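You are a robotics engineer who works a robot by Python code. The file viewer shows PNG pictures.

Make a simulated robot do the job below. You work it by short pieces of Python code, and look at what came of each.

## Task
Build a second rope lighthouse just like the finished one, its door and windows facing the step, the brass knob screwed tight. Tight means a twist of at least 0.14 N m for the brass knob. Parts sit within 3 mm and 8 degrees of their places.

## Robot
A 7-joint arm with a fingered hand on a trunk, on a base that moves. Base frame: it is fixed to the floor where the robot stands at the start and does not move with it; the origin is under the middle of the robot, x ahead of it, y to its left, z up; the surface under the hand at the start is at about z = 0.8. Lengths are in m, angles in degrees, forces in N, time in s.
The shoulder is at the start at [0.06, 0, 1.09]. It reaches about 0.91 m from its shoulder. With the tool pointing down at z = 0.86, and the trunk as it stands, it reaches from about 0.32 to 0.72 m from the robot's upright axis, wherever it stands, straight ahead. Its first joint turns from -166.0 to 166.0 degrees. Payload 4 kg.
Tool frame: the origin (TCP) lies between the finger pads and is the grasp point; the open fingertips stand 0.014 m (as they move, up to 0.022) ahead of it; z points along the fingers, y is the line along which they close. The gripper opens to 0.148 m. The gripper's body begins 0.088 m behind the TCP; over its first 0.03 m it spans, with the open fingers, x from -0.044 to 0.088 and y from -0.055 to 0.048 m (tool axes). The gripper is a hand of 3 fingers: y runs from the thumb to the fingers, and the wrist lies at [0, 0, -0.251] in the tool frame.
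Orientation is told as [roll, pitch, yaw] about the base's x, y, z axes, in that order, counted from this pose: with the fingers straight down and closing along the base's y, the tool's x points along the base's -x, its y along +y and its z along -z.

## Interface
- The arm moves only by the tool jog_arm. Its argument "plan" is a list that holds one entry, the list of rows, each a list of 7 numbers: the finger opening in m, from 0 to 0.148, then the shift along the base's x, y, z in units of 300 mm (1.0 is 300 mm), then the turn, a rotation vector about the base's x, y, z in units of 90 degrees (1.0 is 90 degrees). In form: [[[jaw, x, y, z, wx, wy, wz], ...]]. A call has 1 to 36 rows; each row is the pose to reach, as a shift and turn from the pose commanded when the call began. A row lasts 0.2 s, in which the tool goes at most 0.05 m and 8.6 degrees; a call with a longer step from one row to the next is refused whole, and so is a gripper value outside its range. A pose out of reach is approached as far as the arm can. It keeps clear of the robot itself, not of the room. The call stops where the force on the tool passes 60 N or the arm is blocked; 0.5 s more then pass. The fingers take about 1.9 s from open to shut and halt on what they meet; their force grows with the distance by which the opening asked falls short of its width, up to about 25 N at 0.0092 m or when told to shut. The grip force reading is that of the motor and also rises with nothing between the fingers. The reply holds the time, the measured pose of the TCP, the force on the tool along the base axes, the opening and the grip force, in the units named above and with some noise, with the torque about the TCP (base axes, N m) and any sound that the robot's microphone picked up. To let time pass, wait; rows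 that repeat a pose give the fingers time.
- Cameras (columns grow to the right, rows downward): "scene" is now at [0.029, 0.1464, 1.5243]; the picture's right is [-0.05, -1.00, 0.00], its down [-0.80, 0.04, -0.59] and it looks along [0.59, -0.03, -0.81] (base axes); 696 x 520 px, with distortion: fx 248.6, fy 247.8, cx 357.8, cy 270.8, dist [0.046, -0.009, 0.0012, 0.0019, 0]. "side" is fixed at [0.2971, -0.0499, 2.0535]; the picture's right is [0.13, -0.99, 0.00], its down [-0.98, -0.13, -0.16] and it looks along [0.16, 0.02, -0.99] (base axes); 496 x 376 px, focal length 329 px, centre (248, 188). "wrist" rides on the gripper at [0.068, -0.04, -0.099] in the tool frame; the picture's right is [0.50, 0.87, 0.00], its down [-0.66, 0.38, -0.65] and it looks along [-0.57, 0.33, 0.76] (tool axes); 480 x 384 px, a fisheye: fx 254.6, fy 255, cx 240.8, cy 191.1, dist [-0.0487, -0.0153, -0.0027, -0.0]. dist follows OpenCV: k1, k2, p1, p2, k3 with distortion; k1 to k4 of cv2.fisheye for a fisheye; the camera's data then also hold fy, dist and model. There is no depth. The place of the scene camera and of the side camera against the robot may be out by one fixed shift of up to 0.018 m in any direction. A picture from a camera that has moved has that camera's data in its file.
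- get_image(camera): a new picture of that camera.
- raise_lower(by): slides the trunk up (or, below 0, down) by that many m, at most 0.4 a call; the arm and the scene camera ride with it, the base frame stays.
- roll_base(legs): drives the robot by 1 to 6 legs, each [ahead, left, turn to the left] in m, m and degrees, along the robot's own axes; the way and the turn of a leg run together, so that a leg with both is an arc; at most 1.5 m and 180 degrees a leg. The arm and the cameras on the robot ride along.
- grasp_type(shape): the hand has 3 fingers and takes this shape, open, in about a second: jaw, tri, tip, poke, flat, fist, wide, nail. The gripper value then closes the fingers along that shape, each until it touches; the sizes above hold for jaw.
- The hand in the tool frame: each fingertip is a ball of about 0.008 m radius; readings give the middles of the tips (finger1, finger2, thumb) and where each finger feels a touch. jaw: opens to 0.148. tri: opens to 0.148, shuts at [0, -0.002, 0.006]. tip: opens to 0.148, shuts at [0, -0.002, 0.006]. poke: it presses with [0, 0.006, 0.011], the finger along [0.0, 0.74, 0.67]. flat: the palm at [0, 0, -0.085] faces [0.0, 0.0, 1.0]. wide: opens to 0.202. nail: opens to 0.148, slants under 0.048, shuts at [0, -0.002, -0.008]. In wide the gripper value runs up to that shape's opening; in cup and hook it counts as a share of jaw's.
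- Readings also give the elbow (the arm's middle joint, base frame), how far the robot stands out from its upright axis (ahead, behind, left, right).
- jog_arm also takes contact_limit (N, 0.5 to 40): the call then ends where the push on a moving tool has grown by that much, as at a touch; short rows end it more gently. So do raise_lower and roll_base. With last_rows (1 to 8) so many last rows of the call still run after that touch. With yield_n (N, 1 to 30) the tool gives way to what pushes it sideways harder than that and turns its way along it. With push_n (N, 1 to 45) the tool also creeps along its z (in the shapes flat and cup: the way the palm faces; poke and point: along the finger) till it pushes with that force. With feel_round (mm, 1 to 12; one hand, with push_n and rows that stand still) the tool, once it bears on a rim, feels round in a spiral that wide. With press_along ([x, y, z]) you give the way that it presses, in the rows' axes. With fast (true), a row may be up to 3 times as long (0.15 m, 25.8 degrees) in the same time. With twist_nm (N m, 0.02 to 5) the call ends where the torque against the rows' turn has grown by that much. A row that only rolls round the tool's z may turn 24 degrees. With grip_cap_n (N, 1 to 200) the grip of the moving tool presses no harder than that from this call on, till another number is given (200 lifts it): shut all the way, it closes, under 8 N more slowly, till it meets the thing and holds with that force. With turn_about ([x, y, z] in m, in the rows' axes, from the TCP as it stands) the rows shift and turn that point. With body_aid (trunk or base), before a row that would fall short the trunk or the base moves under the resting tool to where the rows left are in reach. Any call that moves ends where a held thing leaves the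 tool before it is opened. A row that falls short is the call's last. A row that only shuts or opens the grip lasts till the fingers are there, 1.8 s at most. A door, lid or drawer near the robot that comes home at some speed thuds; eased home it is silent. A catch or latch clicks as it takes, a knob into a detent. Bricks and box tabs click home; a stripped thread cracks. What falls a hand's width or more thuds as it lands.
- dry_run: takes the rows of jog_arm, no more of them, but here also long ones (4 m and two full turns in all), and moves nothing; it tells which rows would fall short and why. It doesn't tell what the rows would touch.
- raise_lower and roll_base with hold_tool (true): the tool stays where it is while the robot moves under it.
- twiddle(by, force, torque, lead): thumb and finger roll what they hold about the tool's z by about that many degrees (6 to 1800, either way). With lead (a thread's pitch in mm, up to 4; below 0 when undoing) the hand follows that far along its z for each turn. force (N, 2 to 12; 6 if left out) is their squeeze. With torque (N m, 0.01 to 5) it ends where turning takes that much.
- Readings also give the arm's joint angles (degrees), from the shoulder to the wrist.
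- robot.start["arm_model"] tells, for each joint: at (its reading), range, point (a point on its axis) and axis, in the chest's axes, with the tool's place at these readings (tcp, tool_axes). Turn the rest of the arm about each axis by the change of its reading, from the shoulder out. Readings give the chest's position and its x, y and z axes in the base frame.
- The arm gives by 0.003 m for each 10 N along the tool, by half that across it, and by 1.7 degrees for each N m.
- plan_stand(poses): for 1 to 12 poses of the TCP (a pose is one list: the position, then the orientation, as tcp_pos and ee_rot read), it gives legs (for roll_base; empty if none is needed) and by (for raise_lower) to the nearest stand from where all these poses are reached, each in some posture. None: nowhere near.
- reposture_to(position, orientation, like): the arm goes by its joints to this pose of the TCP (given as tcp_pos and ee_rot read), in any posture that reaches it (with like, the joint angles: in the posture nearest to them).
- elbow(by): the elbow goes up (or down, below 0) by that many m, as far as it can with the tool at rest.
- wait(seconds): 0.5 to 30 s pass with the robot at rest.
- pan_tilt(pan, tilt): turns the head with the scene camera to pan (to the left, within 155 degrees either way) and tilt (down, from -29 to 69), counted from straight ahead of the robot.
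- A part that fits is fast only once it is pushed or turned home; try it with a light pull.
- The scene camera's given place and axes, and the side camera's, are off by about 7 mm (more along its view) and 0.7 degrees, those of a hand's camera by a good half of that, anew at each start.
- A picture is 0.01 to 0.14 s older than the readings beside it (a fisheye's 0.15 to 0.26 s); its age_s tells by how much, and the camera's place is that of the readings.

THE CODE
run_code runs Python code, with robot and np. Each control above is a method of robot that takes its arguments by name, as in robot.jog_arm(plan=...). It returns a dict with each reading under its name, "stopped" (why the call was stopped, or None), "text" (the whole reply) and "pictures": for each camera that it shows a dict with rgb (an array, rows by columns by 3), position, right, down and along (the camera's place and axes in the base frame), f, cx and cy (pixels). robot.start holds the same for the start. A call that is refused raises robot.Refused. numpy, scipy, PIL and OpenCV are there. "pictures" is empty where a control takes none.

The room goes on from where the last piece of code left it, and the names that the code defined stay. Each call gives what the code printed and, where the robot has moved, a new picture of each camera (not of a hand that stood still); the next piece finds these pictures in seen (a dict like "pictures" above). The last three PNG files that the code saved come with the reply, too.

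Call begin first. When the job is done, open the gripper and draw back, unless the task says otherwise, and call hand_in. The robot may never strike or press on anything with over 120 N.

Request:
begin()

```text
The code runs in /workdir/runs/start0.
clock: 0.0
tcp_pos: [0.3958, -0.0301, 1.1019]
ee_rot: [0.0, 0.0, 0.0]
contact_force: [0.1, 0.3, 1.0]
wrist_torque: [0.03, -0.01, -0.01]
opening: 0.1481
grasp_force: 0.0
shape: jaw
fingertips: [[0.0715, 0.0406, 0.0054], [-0.0709, 0.0413, 0.0055], [0.0001, -0.0819, 0.0052]]
joint angles: [-11.3, -3.0, -15.9, 112.7, -0.9, 70.2, -94.2]
elbow: [0.0769, -0.0062, 1.428]
trunk travel left (down, up): [-0.525, 0.065]
robot x, y, heading: [-0.0014, -0.0018, -0.0]
stands out: [0.477, 0.285, 0.329, 0.261]
chest position: [0.0003, -0.0001, 1.0899]
chest axes: [[1.0, 0.0, 0.0], [0.0, 1.0, -0.0001], [0.0, 0.0001, 1.0]]
head pan, tilt: [-3.0, 53.6]
at 0 s; pictures: scene, wrist, side
```

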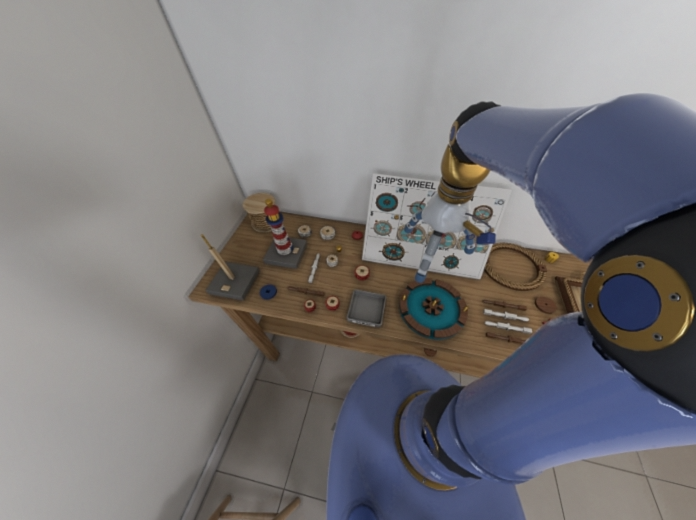

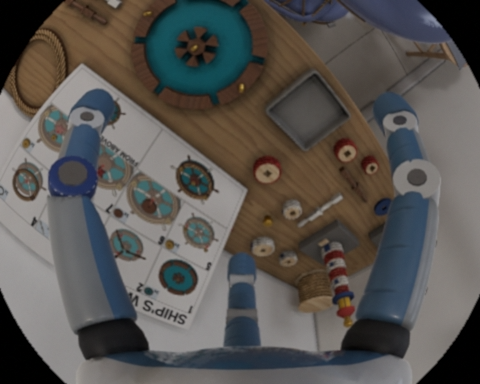

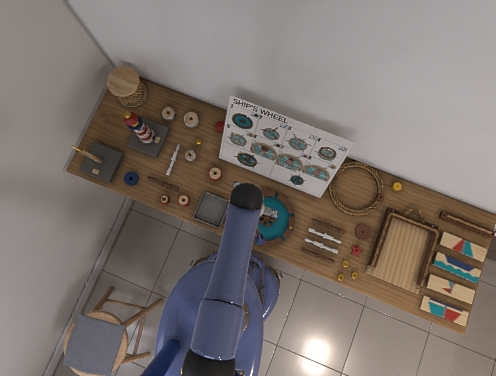

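```python
from PIL import Image
import cv2
print(robot.start.keys())
print(robot.start['arm_model'])
P=robot.start['pictures']
for k,v in P.items():
    print(k,{a:(b if a!='rgb' else b.shape) for a,b in v.items()})
def crop(pic,box,s,name):
    im=Image.fromarray(pic['rgb']).crop(box)
    im=im.resize((int(im.width*s),int(im.height*s)),Image.LANCZOS); im.save(name)
crop(P['scene'],(180,170,420,350),5,'a.png')
crop(P['side'],(50,50,250,240),5,'b.png')
crop(P['wrist'],(220,60,420,340),4,'c.png')
```

```text
dict_keys(['stopped', 'text', 'clock', 'tcp_pos', 'ee_rot', 'contact_force', 'wrist_torque', 'opening', 'grasp_force', 'shape', 'fingertips', 'joint angles', 'elbow', 'trunk travel left (down, up)', 'robot x, y, heading', 'stands out', 'chest position', 'chest axes', 'head pan, tilt', 'pictures', 'arm_model'])
{'at': [-11.35, -3.02, -15.86, 112.67, -0.87, 70.24, -94.2], 'range': [[-164.0, 164.0], [-84.0, 118.0], [-147.0, 147.0], [2.0, 147.0], [-164.0, 164.0], [-115.0, 115.0], [-172.0, 172.0]], 'point': [[0.06, -0.0001, -0.1617], [0.06, -0.0001, 0.0002], [0.0548, -0.0011, 0.101], [0.0789, -0.0065, 0.3382], [0.1883, -0.015, 0.3375], [0.3947, -0.0302, 0.2632], [0.3947, -0.0301, 0.1932]], 'axis': [[0.0, 0.0001, -1.0], [-0.1968, 0.9805, 0.0001], [-0.0517, -0.0104, 0.9986], [0.0782, 0.9968, 0.0145], [0.9386, -0.0688, -0.3381], [0.0731, 0.9973, 0.0002], [0.0, 0.0002, -1.0]], 'slides': [False, False, False, False, False, False, False], 'tcp': [0.3947, -0.0301, 0.0125], 'tool_axes': [[-1.0, -0.0001, 0.0], [-0.0001, 1.0, 0.0002], [0.0, 0.0002, -1.0]]}
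scene {'position': array([0.029 , 0.1464, 1.5243]), 'right': array([-5.160e-02, -9.987e-01,  1.000e-04]), 'down': array([-0.8039,  0.0415, -0.5933]), 'along': array([ 0.5925, -0.0307, -0.805 ]), 'f': 248.6, 'cx': 357.8, 'cy': 270.8, 'fy': 247.8, 'dist': array([ 0.046 , -0.009 ,  0.0012,  0.0019,  0.    ]), 'model': 'radial', 'age_s': 0.037, 'rgb': (520, 696, 3)}
wrist {'position': array([ 0.3271, -0.0694,  1.202 ]), 'right': array([-4.996e-01,  8.663e-01, -1.000e-04]), 'down': array([0.6558, 0.3782, 0.6534]), 'along': array([ 0.5661,  0.3264, -0.7571]), 'f': 254.6, 'cx': 240.8, 'cy': 191.1, 'fy': 255.0, 'dist': array([-0.0487, -0.0153, -0.0027, -0.    ]), 'model': 'fisheye', 'age_s': 0.232, 'rgb': (384, 480, 3)}
side {'position': array([ 0.2971, -0.0499,  2.0535]), 'right': array([ 0.1287, -0.9917,  0.    ]), 'down': array([-0.9789, -0.127 , -0.16  ]), 'along': array([ 0.1587,  0.0206, -0.9871]), 'f': 329.0, 'cx': 248.0, 'cy': 188.0, 'age_s': 0.086, 'rgb': (376, 496, 3)}
at 0 s; pictures: a.png, b.png, c.png
```

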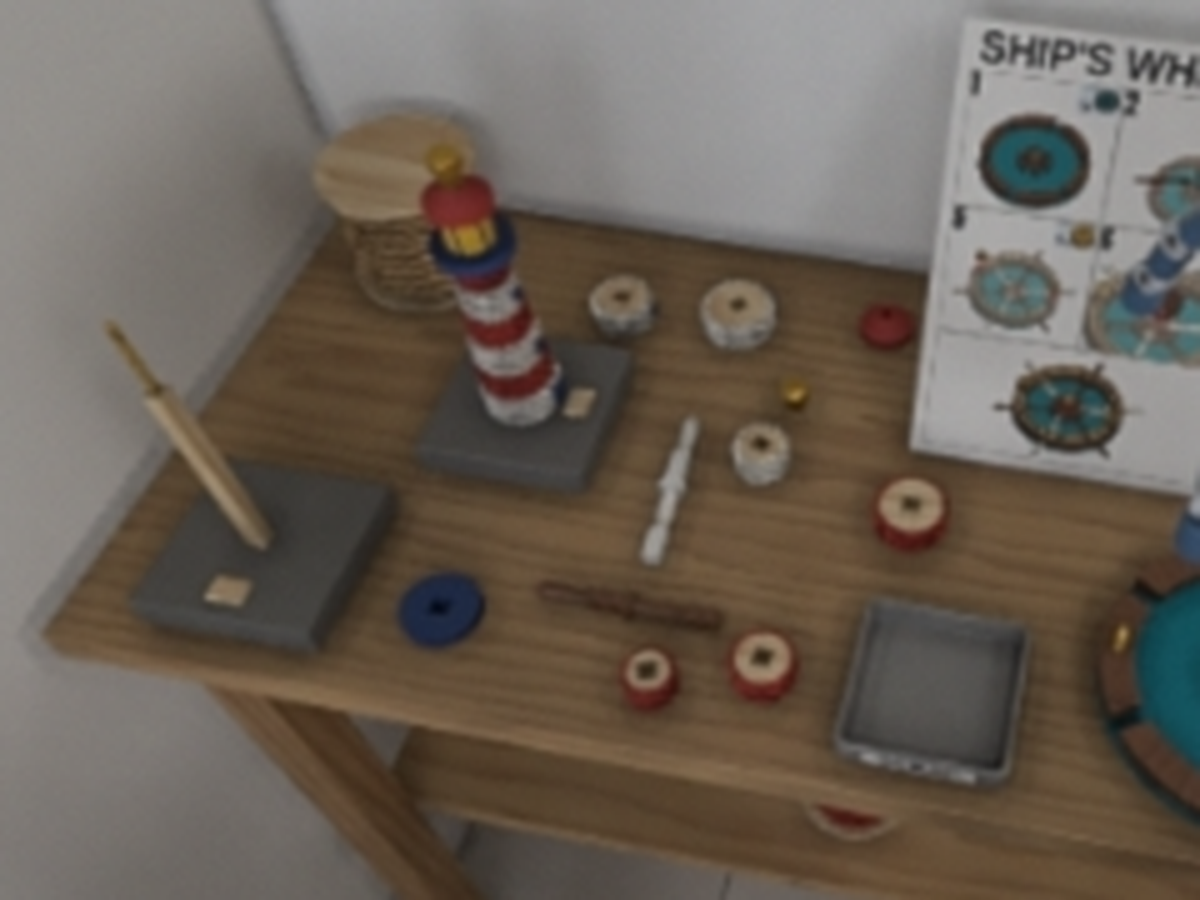

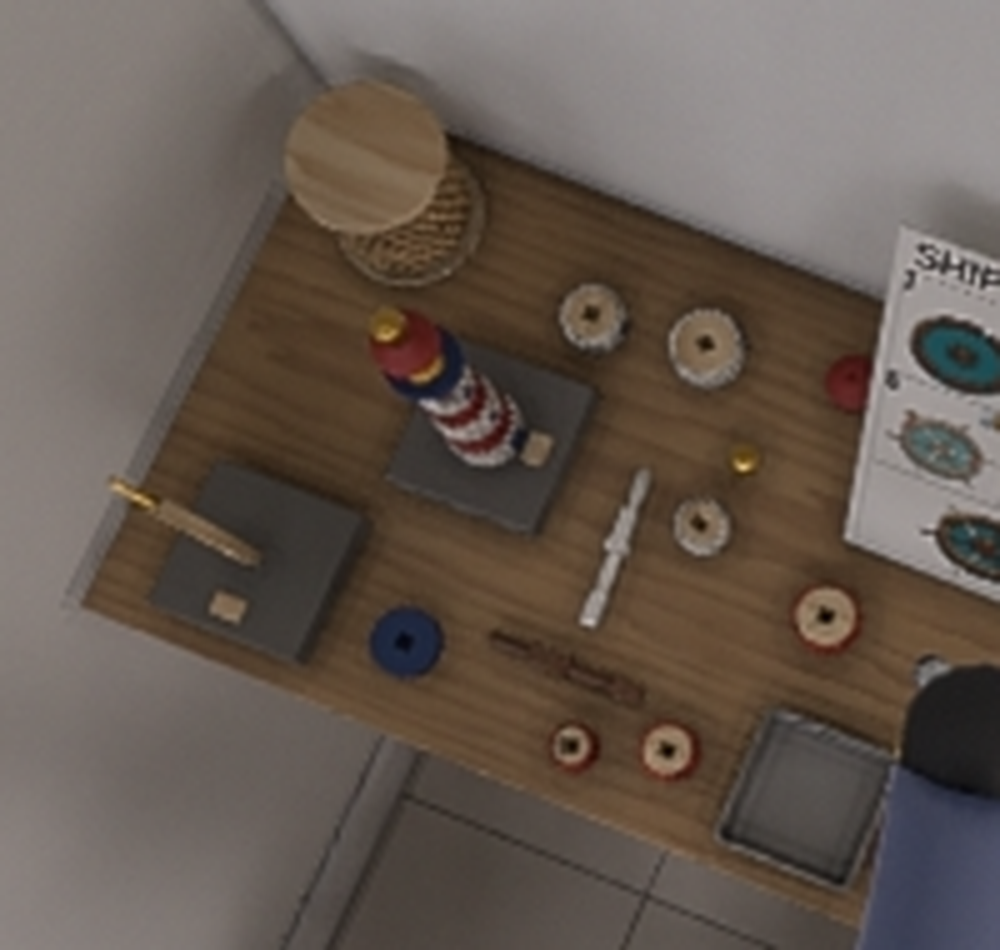

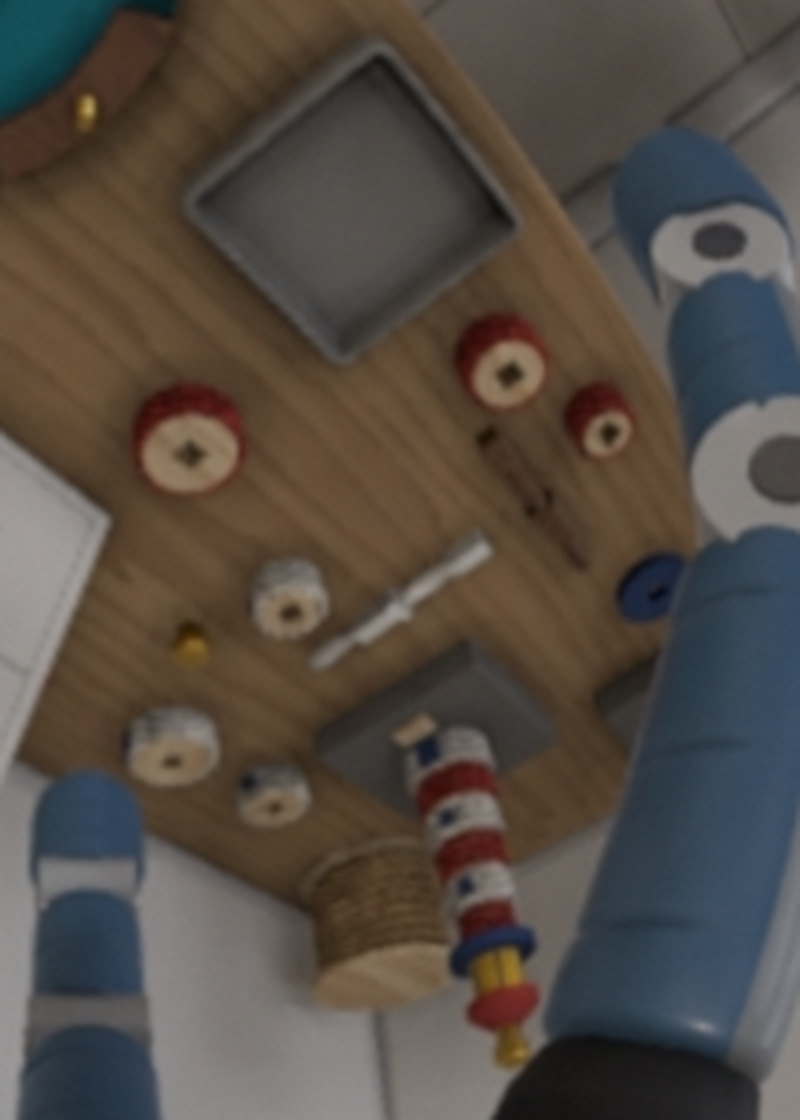

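```python
from scipy.spatial.transform import Rotation as Rot
np.set_printoptions(precision=4,suppress=True,linewidth=160)
def ray(pic,uv):
    uv=np.atleast_2d(np.array(uv,float))
    K=np.array([[pic['f'],0,pic['cx']],[0,pic.get('fy',pic['f']),pic['cy']],[0,0,1]])
    m=pic.get('model')
    if m=='fisheye':
        x=(uv[:,0]-K[0,2])/K[0,0]; y=(uv[:,1]-K[1,2])/K[1,1]
        td=np.hypot(x,y); th=td.copy(); k=pic['dist']
        for i in range(30):
            f=th*(1+k[0]*th**2+k[1]*th**4+k[2]*th**6+k[3]*th**8)-td
            df=1+3*k[0]*th**2+5*k[1]*th**4+7*k[2]*th**6+9*k[3]*th**8
            th=th-f/df
        s=np.sin(th)/np.maximum(td,1e-12)
        d=np.c_[x*s,y*s,np.cos(th)]
    elif m=='radial':
        n=cv2.undistortPoints(uv.reshape(-1,1,2),K,np.array(pic['dist'])).reshape(-1,2)
        d=np.c_[n,np.ones(len(n))]
    else:
        d=np.c_[(uv[:,0]-K[0,2])/K[0,0],(uv[:,1]-K[1,2])/K[1,1],np.ones(len(uv))]
    R=np.array([pic['right'],pic['down'],pic['along']])
    d=d@R
    return d/np.linalg.norm(d,axis=1,keepdims=True)
def onz(pic,uv,z):
    d=ray(pic,uv); p=np.array(pic['position'])
    return np.squeeze(p+d*((z-p[2])/d[:,2:3]))
def proj(pic,X):
    X=np.atleast_2d(np.array(X,float))
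    R=np.array([pic['right'],pic['down'],pic['along']])
    c=(X-np.array(pic['position']))@R.T
    m=pic.get('model'); fx=pic['f']; fy=pic.get('fy',fx)
    if m=='fisheye':
        r=np.hypot(c[:,0],c[:,1]); th=np.arctan2(r,c[:,2]); k=pic['dist']
        td=th*(1+k[0]*th**2+k[1]*th**4+k[2]*th**6+k[3]*th**8)
        s=td/np.maximum(r,1e-12); x=c[:,0]*s; y=c[:,1]*s
    else:
        x=c[:,0]/c[:,2]; y=c[:,1]/c[:,2]
        if m=='radial':
            k1,k2,p1,p2,k3=pic['dist']; r2=x*x+y*y; q=1+k1*r2+k2*r2**2+k3*r2**3
            x,y=x*q+2*p1*x*y+p2*(r2+2*x*x), y*q+p1*(r2+2*y*y)+2*p2*x*y
    return np.c_[fx*x+pic['cx'],fy*y+pic['cy']]
def tri(obs):
    A=np.zeros((3,3));b=np.zeros(3)
    for pic,uv in obs:
        d=ray(pic,uv)[0];M=np.eye(3)-np.outer(d,d);A+=M;b+=M@np.array(pic['position'])
    X=np.linalg.solve(A,b)
    return X,[np.round(proj(pic,X)[0]-uv,1) for pic,uv in obs]
S=lambda u,v:(50+u/5-.5,50+v/5-.5)
C=lambda u,v:(180+u/5-.5,170+v/5-.5)
W=lambda u,v:(220+u/4-.5,60+v/4-.5)
items={'w1':(S(706,343),C(738,304),W(172,762)),'w2':(S(591,313),C(622,297),W(275,805)),'w3':(S(700,523),C(760,443),W(291,610)),
'r1':(S(826,616),C(911,503),W(190,454)),'r2':(S(667,750),C(763,656),W(510,373)),'r3':(S(571,746),C(647,669),W(609,432)),
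'gal':(S(404,641),C(439,607),W(657,592)),'knob':(S(744,460),C(794,393),W(191,645)),'mknob':(S(387,325),C(445,162),W(512,1048))}
for k,(a,b,c) in items.items():
    print(k,*tri([(P['side'],a),(P['scene'],b),(P['wrist'],c)]))
for k,(a,b) in {'tip':(S(113,484),C(110,325)),'postbase':(S(252,556),C(262,540)),'step':(S(228,606),C(229,591)),'roof':(S(853,378),C(888,318)),'corner':(S(82,604),C(45,635))}.items():
    print(k,*tri([(P['side'],a),(P['scene'],b)]))
print('lantern',onz(P['side'],(397,187),0.82), onz(P['scene'],(552,257),.82))
print('wall floor',onz(P['side'],[(131,200),(108,240),(70,320)],0), onz(P['scene'],[(265,358),(185,510)],0))
print('stool',onz(P['side'],[(100,340),(130,350),(100,312)],0.45),onz(P['side'],[(113,288),(162,300),(150,355)],0))
print('table edge',onz(P['side'],[(66,171),(220,232),(464,333)],0.8))
crop(P['side'],(290,140,496,340),5,'a.png')
crop(P['side'],(0,180,300,376),3,'b.png')
```

```text
w1 [0.7375 0.2299 0.8367] [array([ 0.4, -0.2]), array([-0.1,  0.1]), array([0.6, 0.1])]
w2 [0.7517 0.3223 0.8335] [array([ 0.7, -0.2]), array([-0.3,  0.4]), array([0.5, 0.4])]
w3 [0.5955 0.2113 0.8368] [array([ 0.6, -0.4]), array([-0.1,  0.2]), array([1. , 0.1])]
r1 [0.5352 0.1065 0.8405] [array([ 0.2, -0.4]), array([ 0.1, -0.2]), array([ 1.1, -0.6])]
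r2 [0.4216 0.2081 0.8382] [array([ 0.7, -0.8]), array([-0.3, -0.1]), array([ 1.6, -1.2])]
r3 [0.4161 0.2801 0.837 ] [array([ 0.6, -1. ]), array([-0.2,  0.1]), array([ 1.5, -1. ])]
gal [0.4811 0.4245 0.8191] [array([ 0.8, -0.9]), array([-0.4, -0. ]), array([ 1.3, -0.9])]
knob [0.6519 0.1875 0.8264] [array([ 0.6, -0.3]), array([-0.1,  0.1]), array([ 1.1, -0.1])]
mknob [0.649  0.3837 1.0461] [array([ 1.6, -0.5]), array([-1. ,  0.3]), array([1. , 0.2])]
tip [0.5199 0.5359 1.0485] [array([1.1, 0. ]), array([-1.4, -0.1])]
postbase [0.5229 0.5395 0.8459] [array([0.7, 0. ]), array([-0.9, -0.1])]
step [0.4826 0.5492 0.8473] [array([0.7, 0. ]), array([-0.8, -0. ])]
roof [0.7258 0.1142 0.8282] [array([0.3, 0.1]), array([-0.3, -0.1])]
corner [0.4747 0.675  0.8176] [array([ 0.8, -0. ]), array([-1.1,  0. ])]
lantern [ 0.5721 -0.5852  0.82  ] [ 0.5738 -0.5758  0.82  ]
wall floor [[ 0.4568  0.7125  0.    ]
 [ 0.1941  0.8071  0.    ]
 [-0.2961  0.9388  0.    ]] [[ 0.5292  0.6785  0.    ]
 [-0.1006  0.9068  0.    ]]
stool [[-0.234   0.5668  0.45  ]
 [-0.2587  0.4221  0.45  ]
 [-0.1134  0.5913  0.45  ]] [[-0.0829  0.7212  0.    ]
 [-0.1133  0.4166  0.    ]
 [-0.4266  0.4336  0.    ]]
table edge [[ 0.4739  0.6874  0.8   ]
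 [ 0.318   0.0595  0.8   ]
 [ 0.074  -0.8635  0.8   ]]
at 0 s; pictures: a.png, b.png
```

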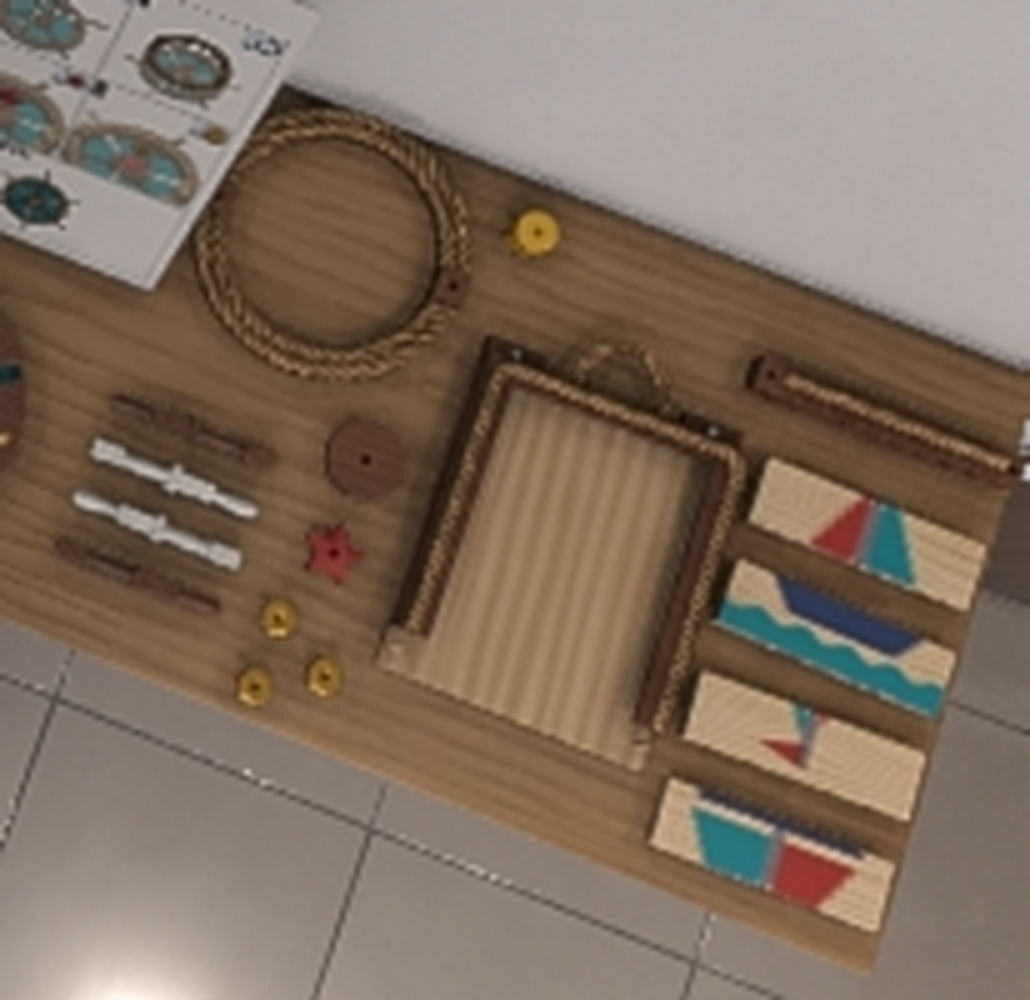

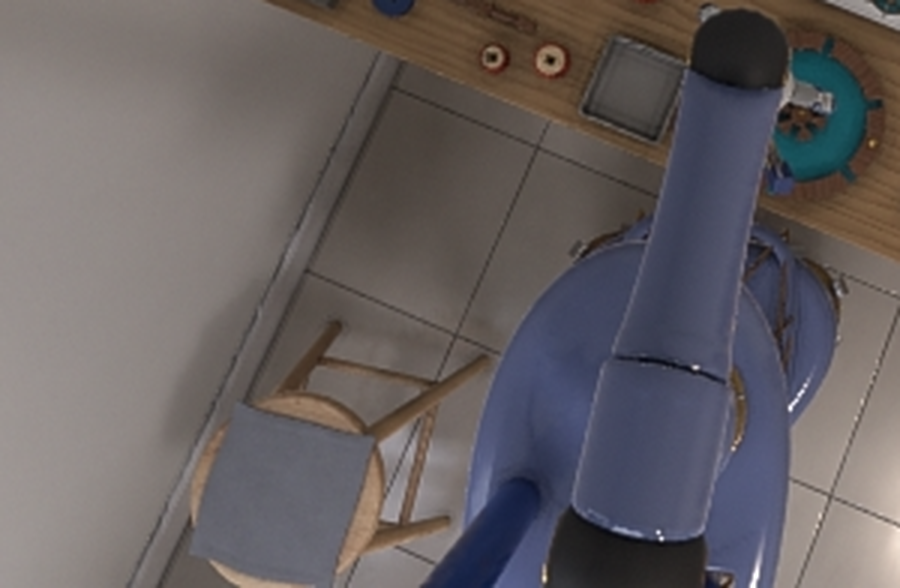

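```python
R0=np.diag([-1.,1,-1])
def Rof(e): return Rot.from_euler('xyz',e,degrees=True).as_matrix()@R0
def eof(R): return Rot.from_matrix(R@R0).as_euler('xyz',degrees=True)
st={'r':robot.start,'jaw':0.148}
def upd(r):
    st['r']=r; return r
def pose():
    r=st['r']; return np.array(r['tcp_pos'],float),Rof(r['ee_rot'])
def show(r=None,keys=('stopped','clock','tcp_pos','ee_rot','contact_force','wrist_torque','opening','grasp_force','joint angles')):
    r=r or st['r']; print('; '.join(f"{k}={r.get(k)}" for k in keys))
def grip(j,n=2,**kw):
    st['jaw']=j
    return upd(robot.jog_arm(plan=[[[j,0,0,0,0,0,0]]*n],**kw))
for sh in ['jaw','tri','tip','nail']:
    r=upd(robot.grasp_type(shape=sh))
    print(sh,r['opening'],r['fingertips'])
    for j in [0.1,0.07,0.05,0.03,0.015]:
        r=grip(j)
        print('  ',j,r['opening'],r['fingertips'])
        if j==0.05: Image.fromarray(r['pictures']['wrist']['rgb']).resize((960,768)).save(f'{sh}.png')
print(r['text'])
```

```text
jaw 0.1481 [[0.0715, 0.0406, 0.0054], [-0.0709, 0.0413, 0.0055], [0.0001, -0.0819, 0.0052]]
   0.1 0.0971 [[0.0489, 0.0285, 0.0068], [-0.049, 0.0293, 0.0065], [0.0, -0.0574, 0.006]]
   0.07 0.0697 [[0.035, 0.0208, 0.0055], [-0.0356, 0.0212, 0.0049], [0.0, -0.0415, 0.0068]]
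   0.05 0.0498 [[0.0284, 0.0161, 0.0062], [-0.028, 0.0157, 0.0059], [-0.0004, -0.0332, 0.0067]]
Traceback (most recent call last):
  File "code3", line 21, in <module>
    if j==0.05: Image.fromarray(r['pictures']['wrist']['rgb']).resize((960,768)).save(f'{sh}.png')
                                ~~~~~~~~~~~~~^^^^^^^^^
KeyError: 'wrist'
at 6 s; pictures: scene, wrist, side
```

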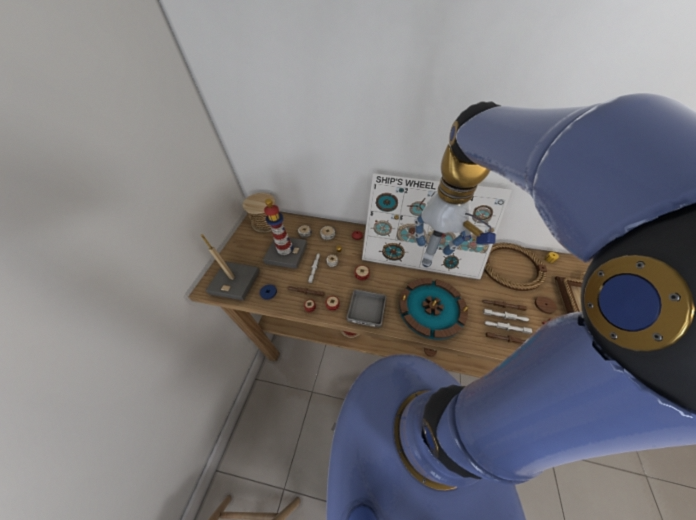

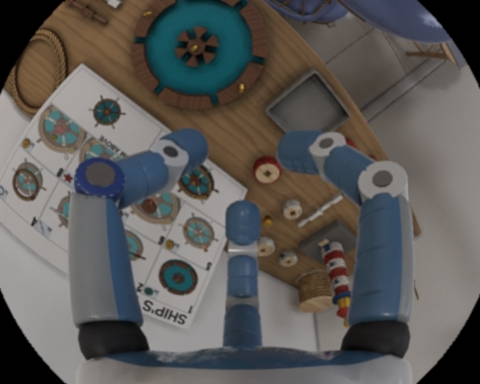

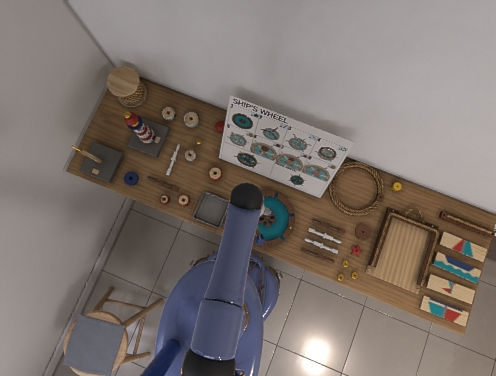

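```python
print(r['text'], r['pictures'].keys())
def img(c):
    r=robot.get_image(camera=c); return r['pictures'][c]
for sh in ['tri','tip','nail']:
    r=upd(robot.grasp_type(shape=sh))
    print(sh,r['opening'],r['fingertips'])
    for j in [0.1,0.07,0.05,0.03,0.015]:
        r=grip(j,3)
        print('  ',j,r['opening'],r['fingertips'])
        if j==0.03: Image.fromarray(img('wrist')['rgb']).resize((960,768)).save(f'{sh}.png')
```

```text
clock: 5.5
tcp_pos: [0.3957, -0.0301, 1.1019]
ee_rot: [0.0, 0.0, 0.0]
contact_force: [0.8, 1.1, 0.1]
mean force: [0.0, 0.0, -0.15]
wrist_torque: [-0.01, 0.02, -0.03]
opening: 0.0498
grasp_force: 0.0
shape: jaw
fingertips: [[0.0284, 0.0161, 0.0062], [-0.028, 0.0157, 0.0059], [-0.0004, -0.0332, 0.0067]]
joint angles: [-11.3, -3.0, -15.9, 112.7, -0.9, 70.2, -94.2]
elbow: [0.0769, -0.0062, 1.428]
joints allow a turn about the tool's z of: [260.0, -80.0]
trunk travel left (down, up): [-0.525, 0.065]
robot x, y, heading: [-0.0014, -0.0018, -0.0]
stands out: [0.46, 0.285, 0.329, 0.261]
chest position: [0.0003, -0.0001, 1.0899]
chest axes: [[1.0, 0.0, 0.0], [0.0, 1.0, -0.0001], [0.0, 0.0001, 1.0]]
head pan, tilt: [-3.0, 53.6] dict_keys([])
tri 0.1406 [[0.0705, 0.0397, 0.0074], [-0.0697, 0.0395, 0.0072], [0.0001, -0.0796, 0.0073]]
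   0.1 0.0987 [[0.0493, 0.0284, 0.0059], [-0.0507, 0.0288, 0.0062], [0.0, -0.058, 0.0064]]
   0.07 0.0709 [[0.0373, 0.0209, 0.0058], [-0.0369, 0.0217, 0.0056], [0.0009, -0.0432, 0.0044]]
   0.05 0.0503 [[0.0281, 0.0166, 0.0061], [-0.0275, 0.0164, 0.0056], [-0.0003, -0.0332, 0.0054]]
   0.03 0.0298 [[0.0192, 0.0112, 0.0057], [-0.0187, 0.0112, 0.0072], [-0.0004, -0.0232, 0.0055]]
   0.015 0.016 [[0.0111, 0.0074, 0.0051], [-0.0127, 0.0073, 0.0057], [-0.0002, -0.0147, 0.005]]
tip 0.1384 [[0.0698, 0.0393, 0.0061], [-0.0698, 0.04, 0.0068], [0.0002, -0.0803, 0.007]]
   0.1 0.0991 [[0.0501, 0.028, 0.0063], [-0.0498, 0.028, 0.0061], [0.0001, -0.0581, 0.0057]]
   0.07 0.0702 [[0.0366, 0.0221, 0.0062], [-0.0377, 0.022, 0.0065], [-0.0001, -0.0427, 0.0059]]
   0.05 0.0492 [[0.028, 0.0161, 0.0061], [-0.0283, 0.0161, 0.0058], [0.0003, -0.0329, 0.0057]]
   0.03 0.0293 [[0.0202, 0.0111, 0.0055], [-0.0202, 0.0111, 0.0065], [-0.0004, -0.0226, 0.0061]]
   0.015 0.0132 [[0.0115, 0.0074, 0.0062], [-0.0121, 0.0072, 0.006], [-0.0002, -0.0142, 0.0063]]
nail 0.1395 [[0.0704, 0.0397, 0.0058], [-0.0697, 0.0396, 0.0065], [0.0001, -0.0826, 0.006]]
   0.1 0.1004 [[0.0501, 0.029, 0.0059], [-0.0499, 0.0292, 0.006], [0.0003, -0.0582, 0.0067]]
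   0.07 0.0693 [[0.0371, 0.0218, 0.0045], [-0.0371, 0.0217, 0.0038], [0.0006, -0.0434, 0.0055]]
   0.05 0.0498 [[0.0278, 0.0162, -0.0073], [-0.0277, 0.0152, -0.0069], [0.0006, -0.0324, -0.0071]]
   0.03 0.03 [[0.0205, 0.011, -0.0079], [-0.0202, 0.0113, -0.0079], [0.0006, -0.0228, -0.0076]]
   0.015 0.0148 [[0.014, 0.0077, -0.0082], [-0.013, 0.0076, -0.0077], [-0.0004, -0.015, -0.0076]]
at 31 s; pictures: scene, wrist, side, tri.png, tip.png, nail.png
```

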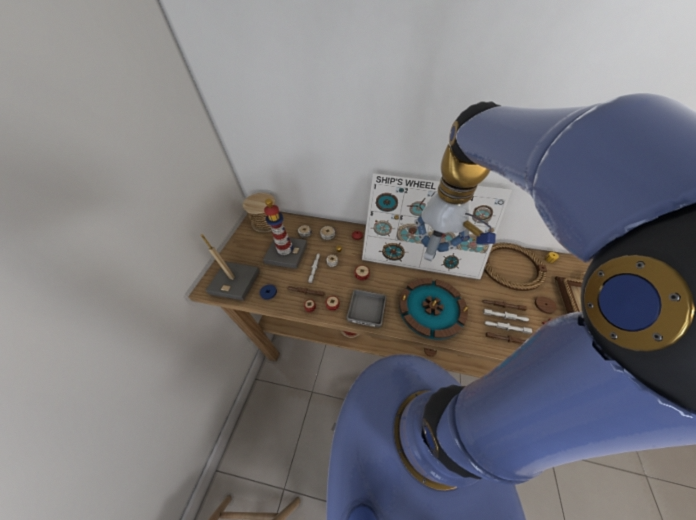

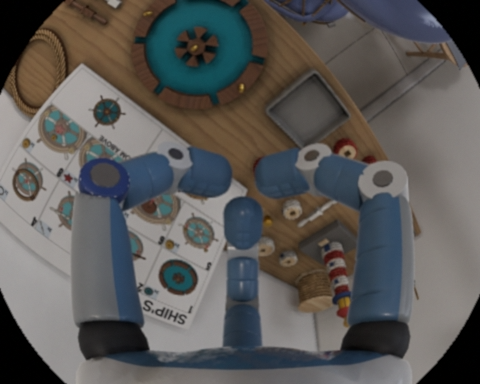

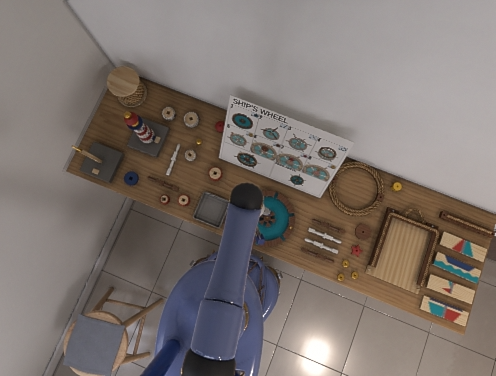

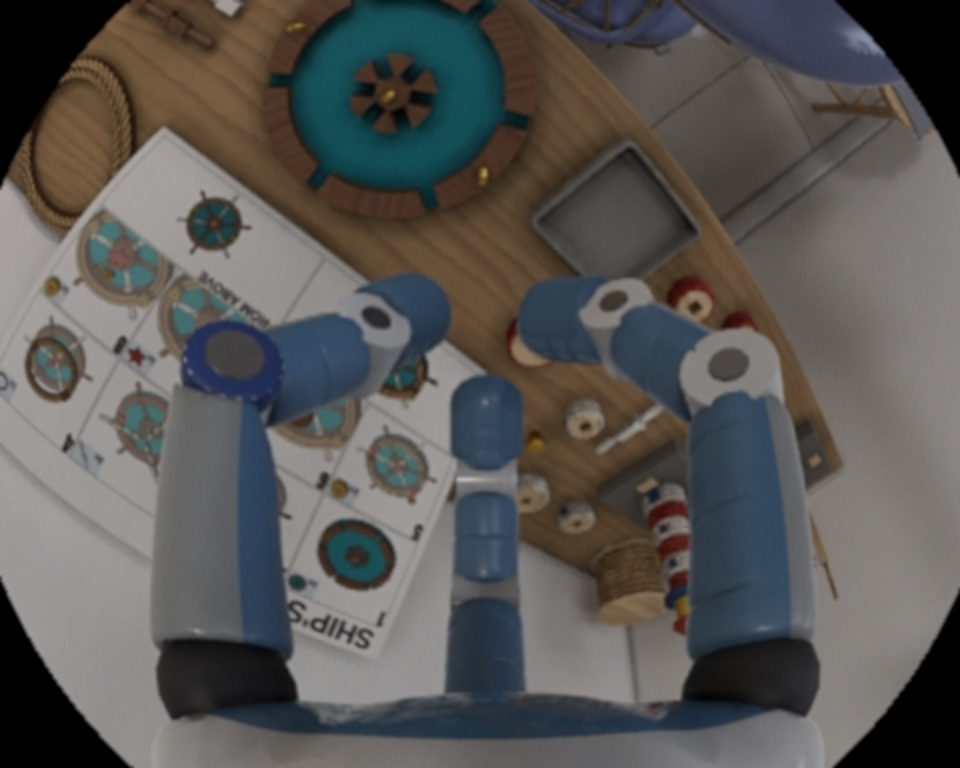

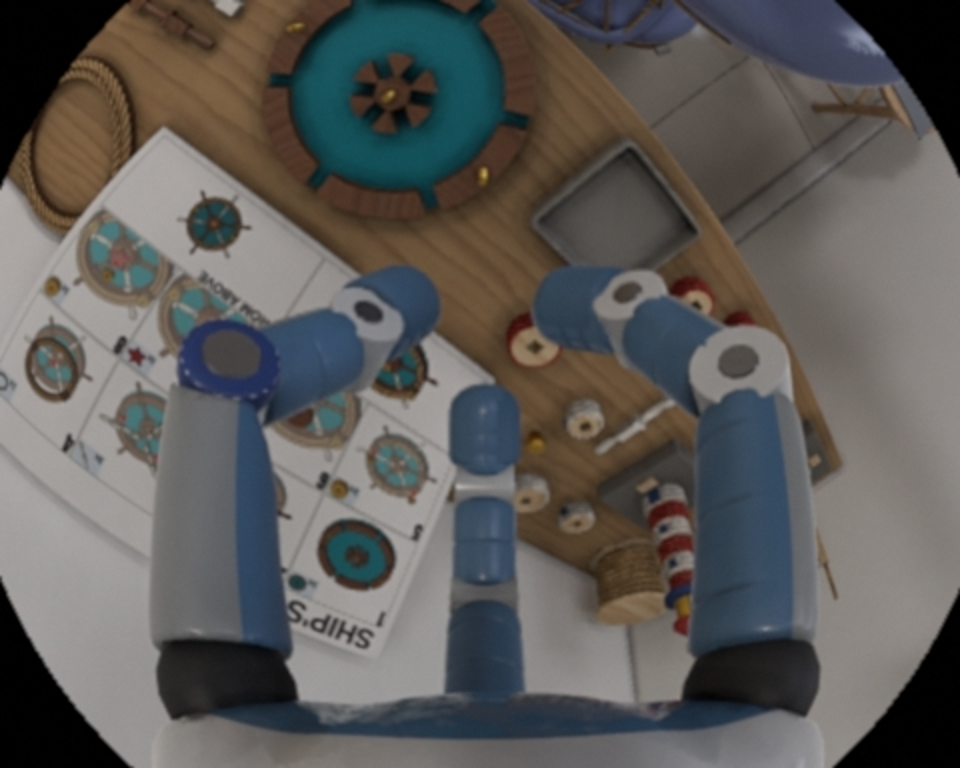

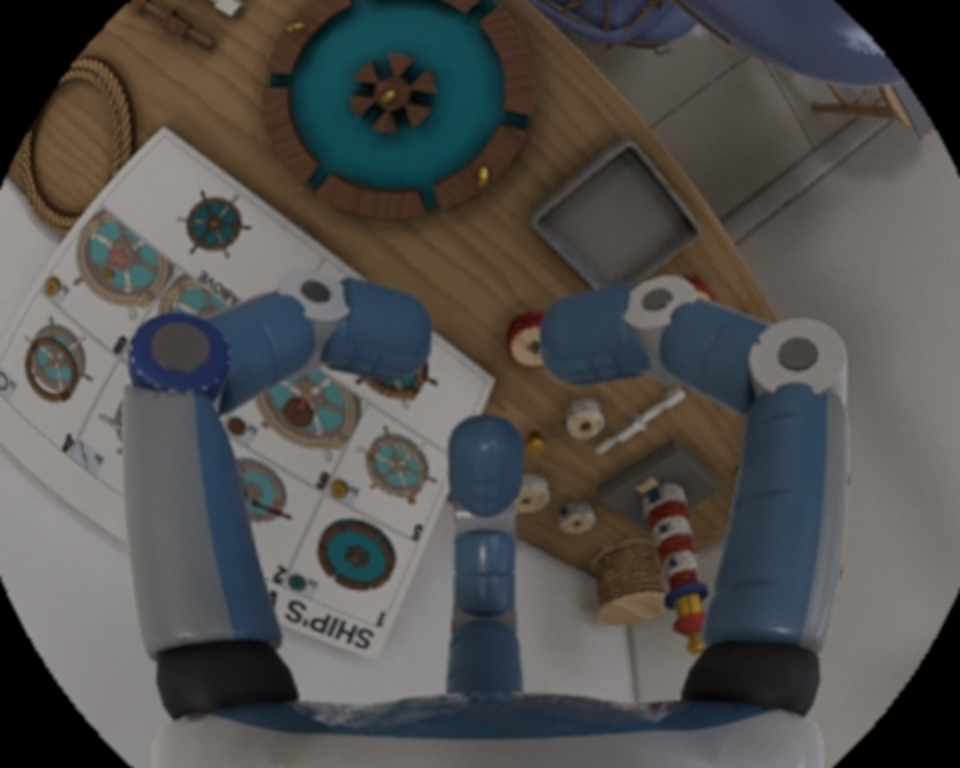

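```python
upd(robot.grasp_type(shape='jaw')); st['jaw']=0.148
print(robot.plan_stand(poses=[[0.52,0.54,1.09,0,0,0],[0.52,0.54,0.95,0,0,0],[0.75,0.32,0.82,0,0,0],[0.42,0.2,0.82,0,0,0],[0.726,0.114,0.82,0,0,0]])['text'])
upd(robot.pan_tilt(pan=90,tilt=69)); pA=img('scene'); crop(pA,(0,0,696,520),1.6,'a.png')
upd(robot.pan_tilt(pan=-110,tilt=55)); pB=img('scene'); crop(pB,(0,0,696,520),1.6,'b.png')
upd(robot.pan_tilt(pan=30,tilt=50)); pC=img('scene'); crop(pC,(230,140,560,390),3.5,'c.png')
```

```text
legs: [[0.225, 0.45, 0.0]]
by: 0.0
at 40 s; pictures: scene, wrist, side, a.png, b.png, c.png
```

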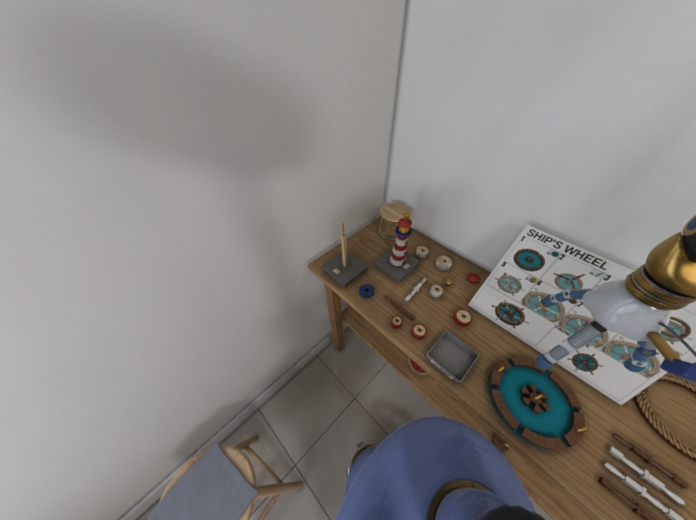

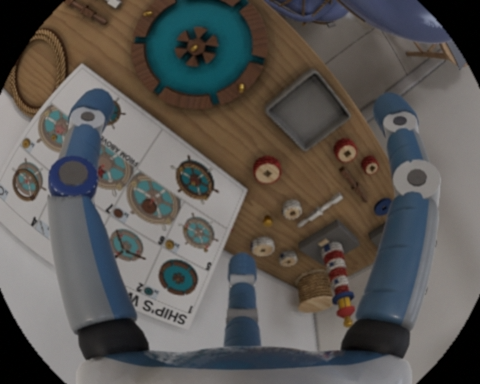

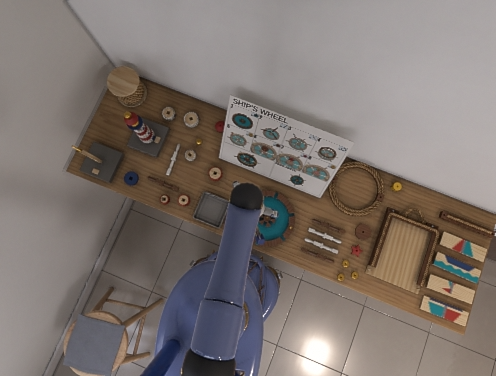

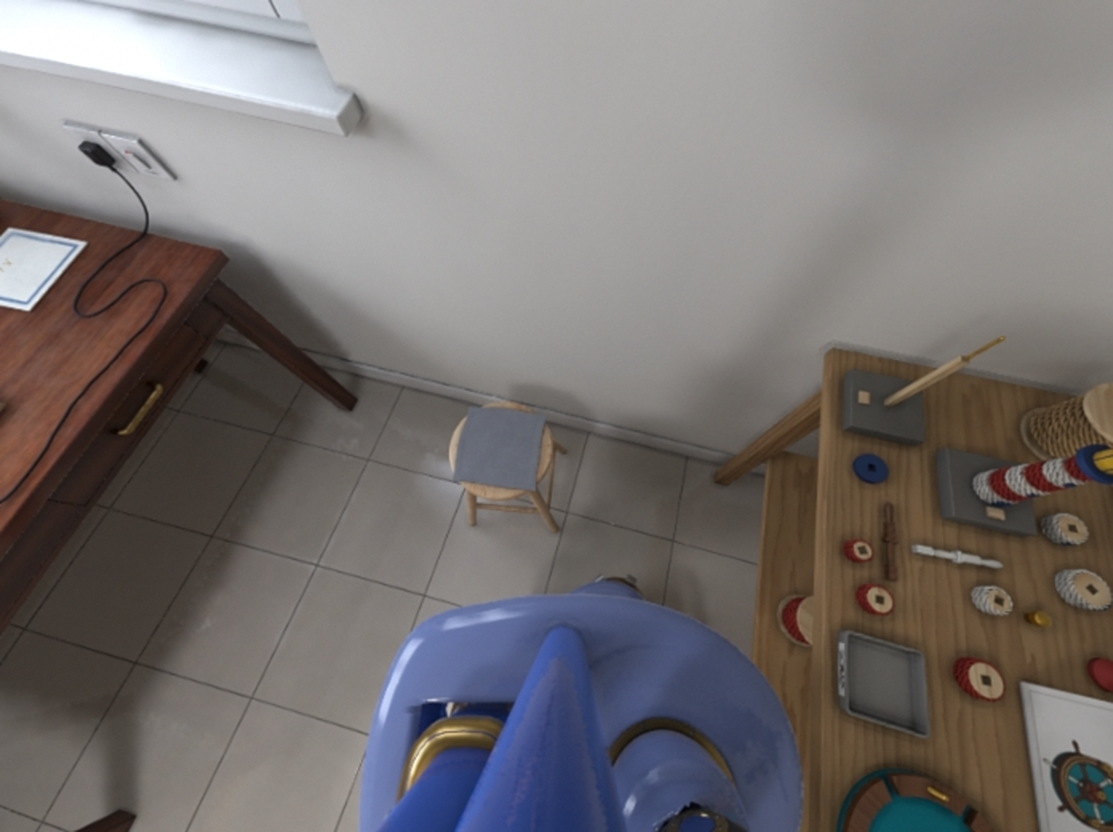

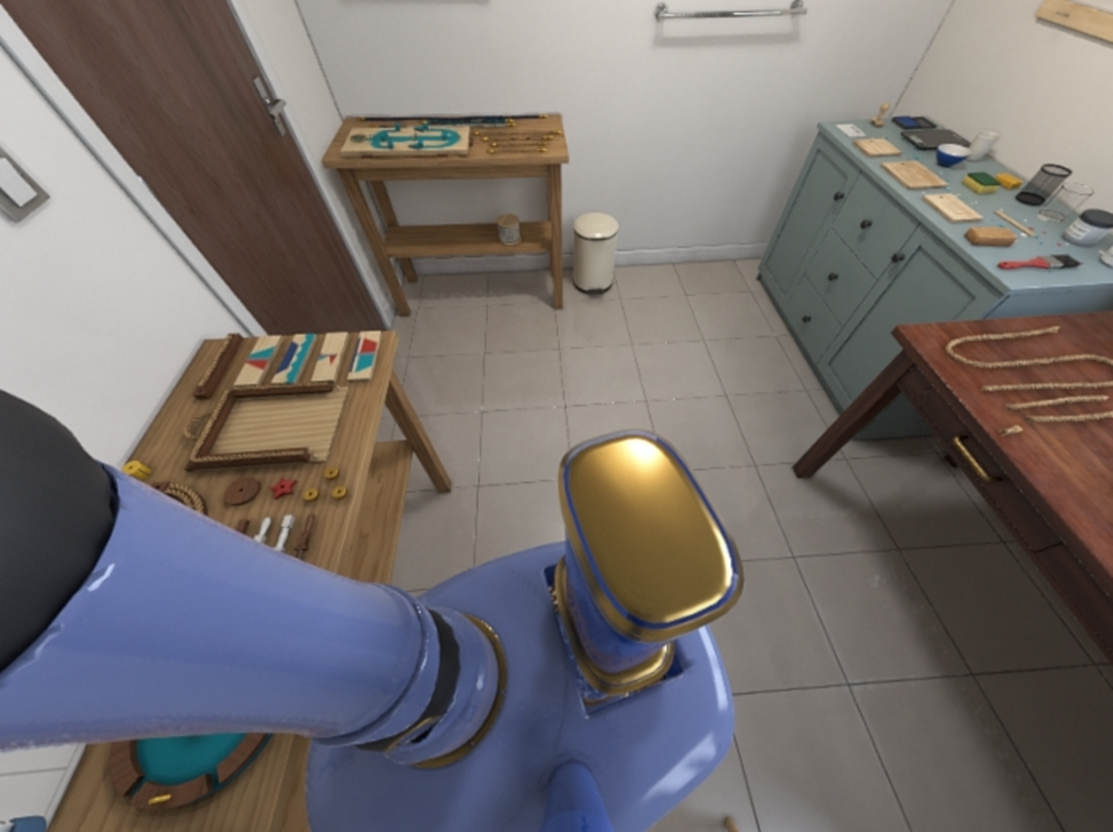

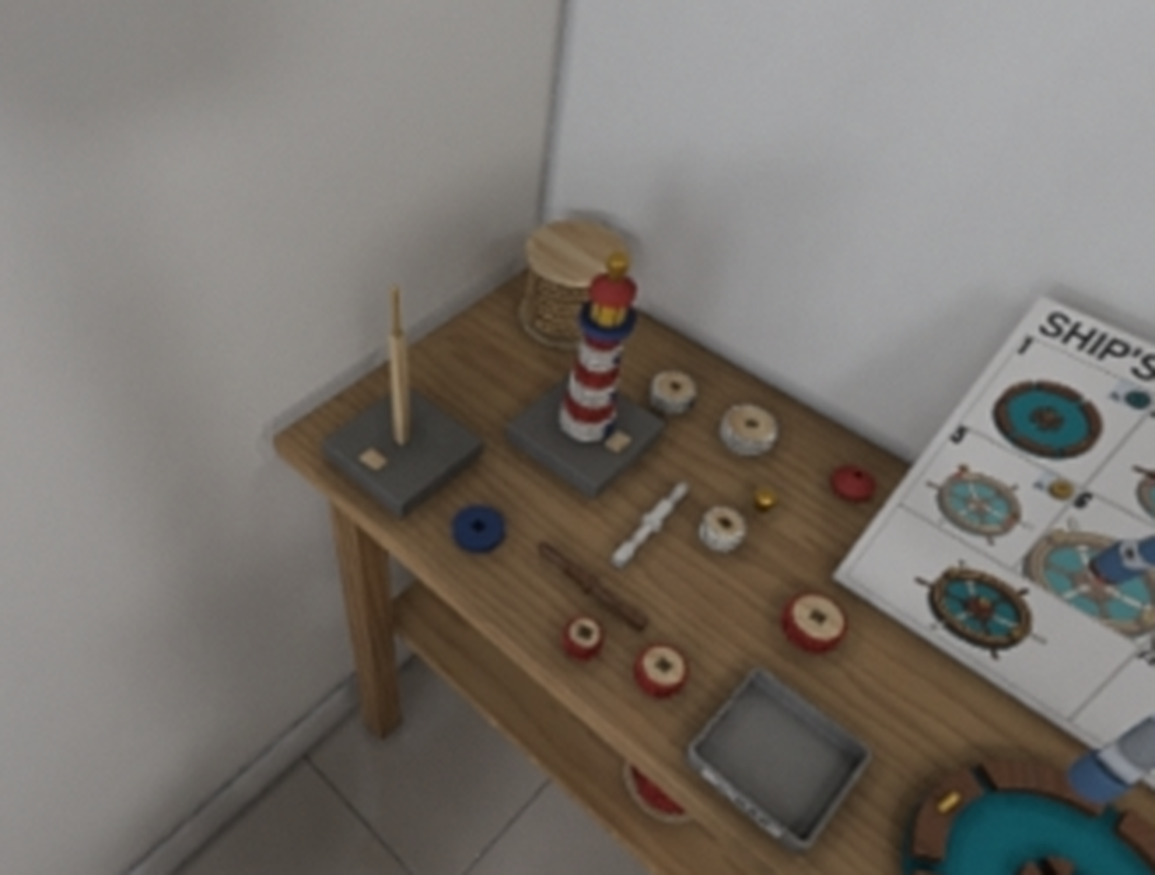

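```python
A=lambda u,v:(u/1.6,v/1.6)
print(pA['position'])
print('stool feet',onz(pA,[A(556,530),A(472,524),A(565,450)],0.0))
print('wheel',onz(pA,[A(632,578),A(600,577)],0.08),onz(P['side'],[(192,262),(279,275),(215,252),(247,255),(272,268),(278,292),(265,317)],0.1))
for z in (0.8,0.88):
    print('shell',z,onz(pA,[A(365,800),A(385,690),A(415,630),A(500,600),A(600,595),A(700,625),A(770,690),A(800,780)],z)[:,:2].round(3).tolist())
    print('shell side',onz(P['side'],[(157,350),(160,320),(175,285),(195,265),(214,260),(250,280),(262,315),(262,360)],z)[:,:2].round(3).tolist())
print('table',onz(pA,[A(826,352),A(812,800)],0.805))
print('shelf',onz(pA,[A(768,458),A(753,660)],0.3), 'leg',onz(pA,[A(718,483)],0))
print('wall',onz(pA,[A(400,386),A(715,462)],0))
```

```text
[-0.06    0.2165  1.5038]
stool feet [[-0.1214  0.4178  0.    ]
 [-0.4334  0.44    0.    ]
 [-0.0906  0.7307  0.    ]]
wheel [[0.1382 0.2515 0.08  ]
 [0.0316 0.254  0.08  ]] [[ 0.1379  0.2572  0.1   ]
 [ 0.13   -0.2519  0.1   ]
 [ 0.2115  0.1331  0.1   ]
 [ 0.2185 -0.0542  0.1   ]
 [ 0.1639 -0.2072  0.1   ]
 [ 0.0354 -0.2569  0.1   ]
 [-0.1094 -0.1996  0.1   ]]
shell 0.8 [[-0.343, -0.045], [-0.339, 0.08], [-0.308, 0.158], [-0.178, 0.2], [-0.015, 0.208], [0.141, 0.166], [0.232, 0.082], [0.252, -0.021]]
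shell side [[-0.125, 0.223], [-0.023, 0.23], [0.105, 0.196], [0.186, 0.134], [0.213, 0.067], [0.158, -0.075], [0.042, -0.134], [-0.11, -0.153]]
shell 0.88 [[-0.31, -0.015], [-0.308, 0.095], [-0.28, 0.165], [-0.164, 0.202], [-0.021, 0.209], [0.118, 0.172], [0.199, 0.097], [0.216, 0.006]]
shell side [[-0.098, 0.206], [-0.003, 0.212], [0.117, 0.181], [0.193, 0.123], [0.218, 0.06], [0.167, -0.074], [0.058, -0.129], [-0.084, -0.146]]
table [[ 0.4474  0.6655  0.805 ]
 [ 0.2608 -0.0402  0.805 ]]
shelf [[0.5515 0.6034 0.3   ]
 [0.4095 0.0508 0.3   ]] leg [0.4976 0.598  0.    ]
wall [[-0.7905  1.0172  0.    ]
 [ 0.4974  0.6823  0.    ]]
at 40 s; pictures: none, as the robot has not moved
```

```python
r=upd(robot.roll_base(legs=[[0.046,0.175,0]])); print(r['text'])
upd(robot.pan_tilt(pan=60,tilt=69)); pA=img('scene'); crop(pA,(0,0,696,520),1.6,'a.png')
```

```text
clock: 42.4
tcp_pos: [0.4397, 0.1451, 1.1021]
ee_rot: [0.0, 0.0, 0.0]
contact_force: [-0.5, 0.2, -0.3]
wrist_torque: [0.03, 0.03, 0.01]
opening: 0.1481
grasp_force: 0.0
shape: jaw
fingertips: [[0.0707, 0.0413, 0.0057], [-0.0702, 0.0411, 0.0065], [0.0001, -0.0821, 0.0062]]
joint angles: [-11.3, -3.0, -15.9, 112.7, -0.9, 70.2, -94.2]
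elbow: [0.1232, 0.1649, 1.427]
trunk travel left (down, up): [-0.525, 0.065]
robot x, y, heading: [0.044, 0.1727, -0.0]
stands out: [0.477, 0.33, 0.339, 0.304]
chest position: [0.0456, 0.1745, 1.0895]
chest axes: [[1.0, 0.0, 0.0], [0.0, 1.0, 0.0001], [0.0, -0.0001, 1.0]]
head pan, tilt: [30.1, 50.1]
at 44 s; pictures: scene, wrist, side, a.png
```

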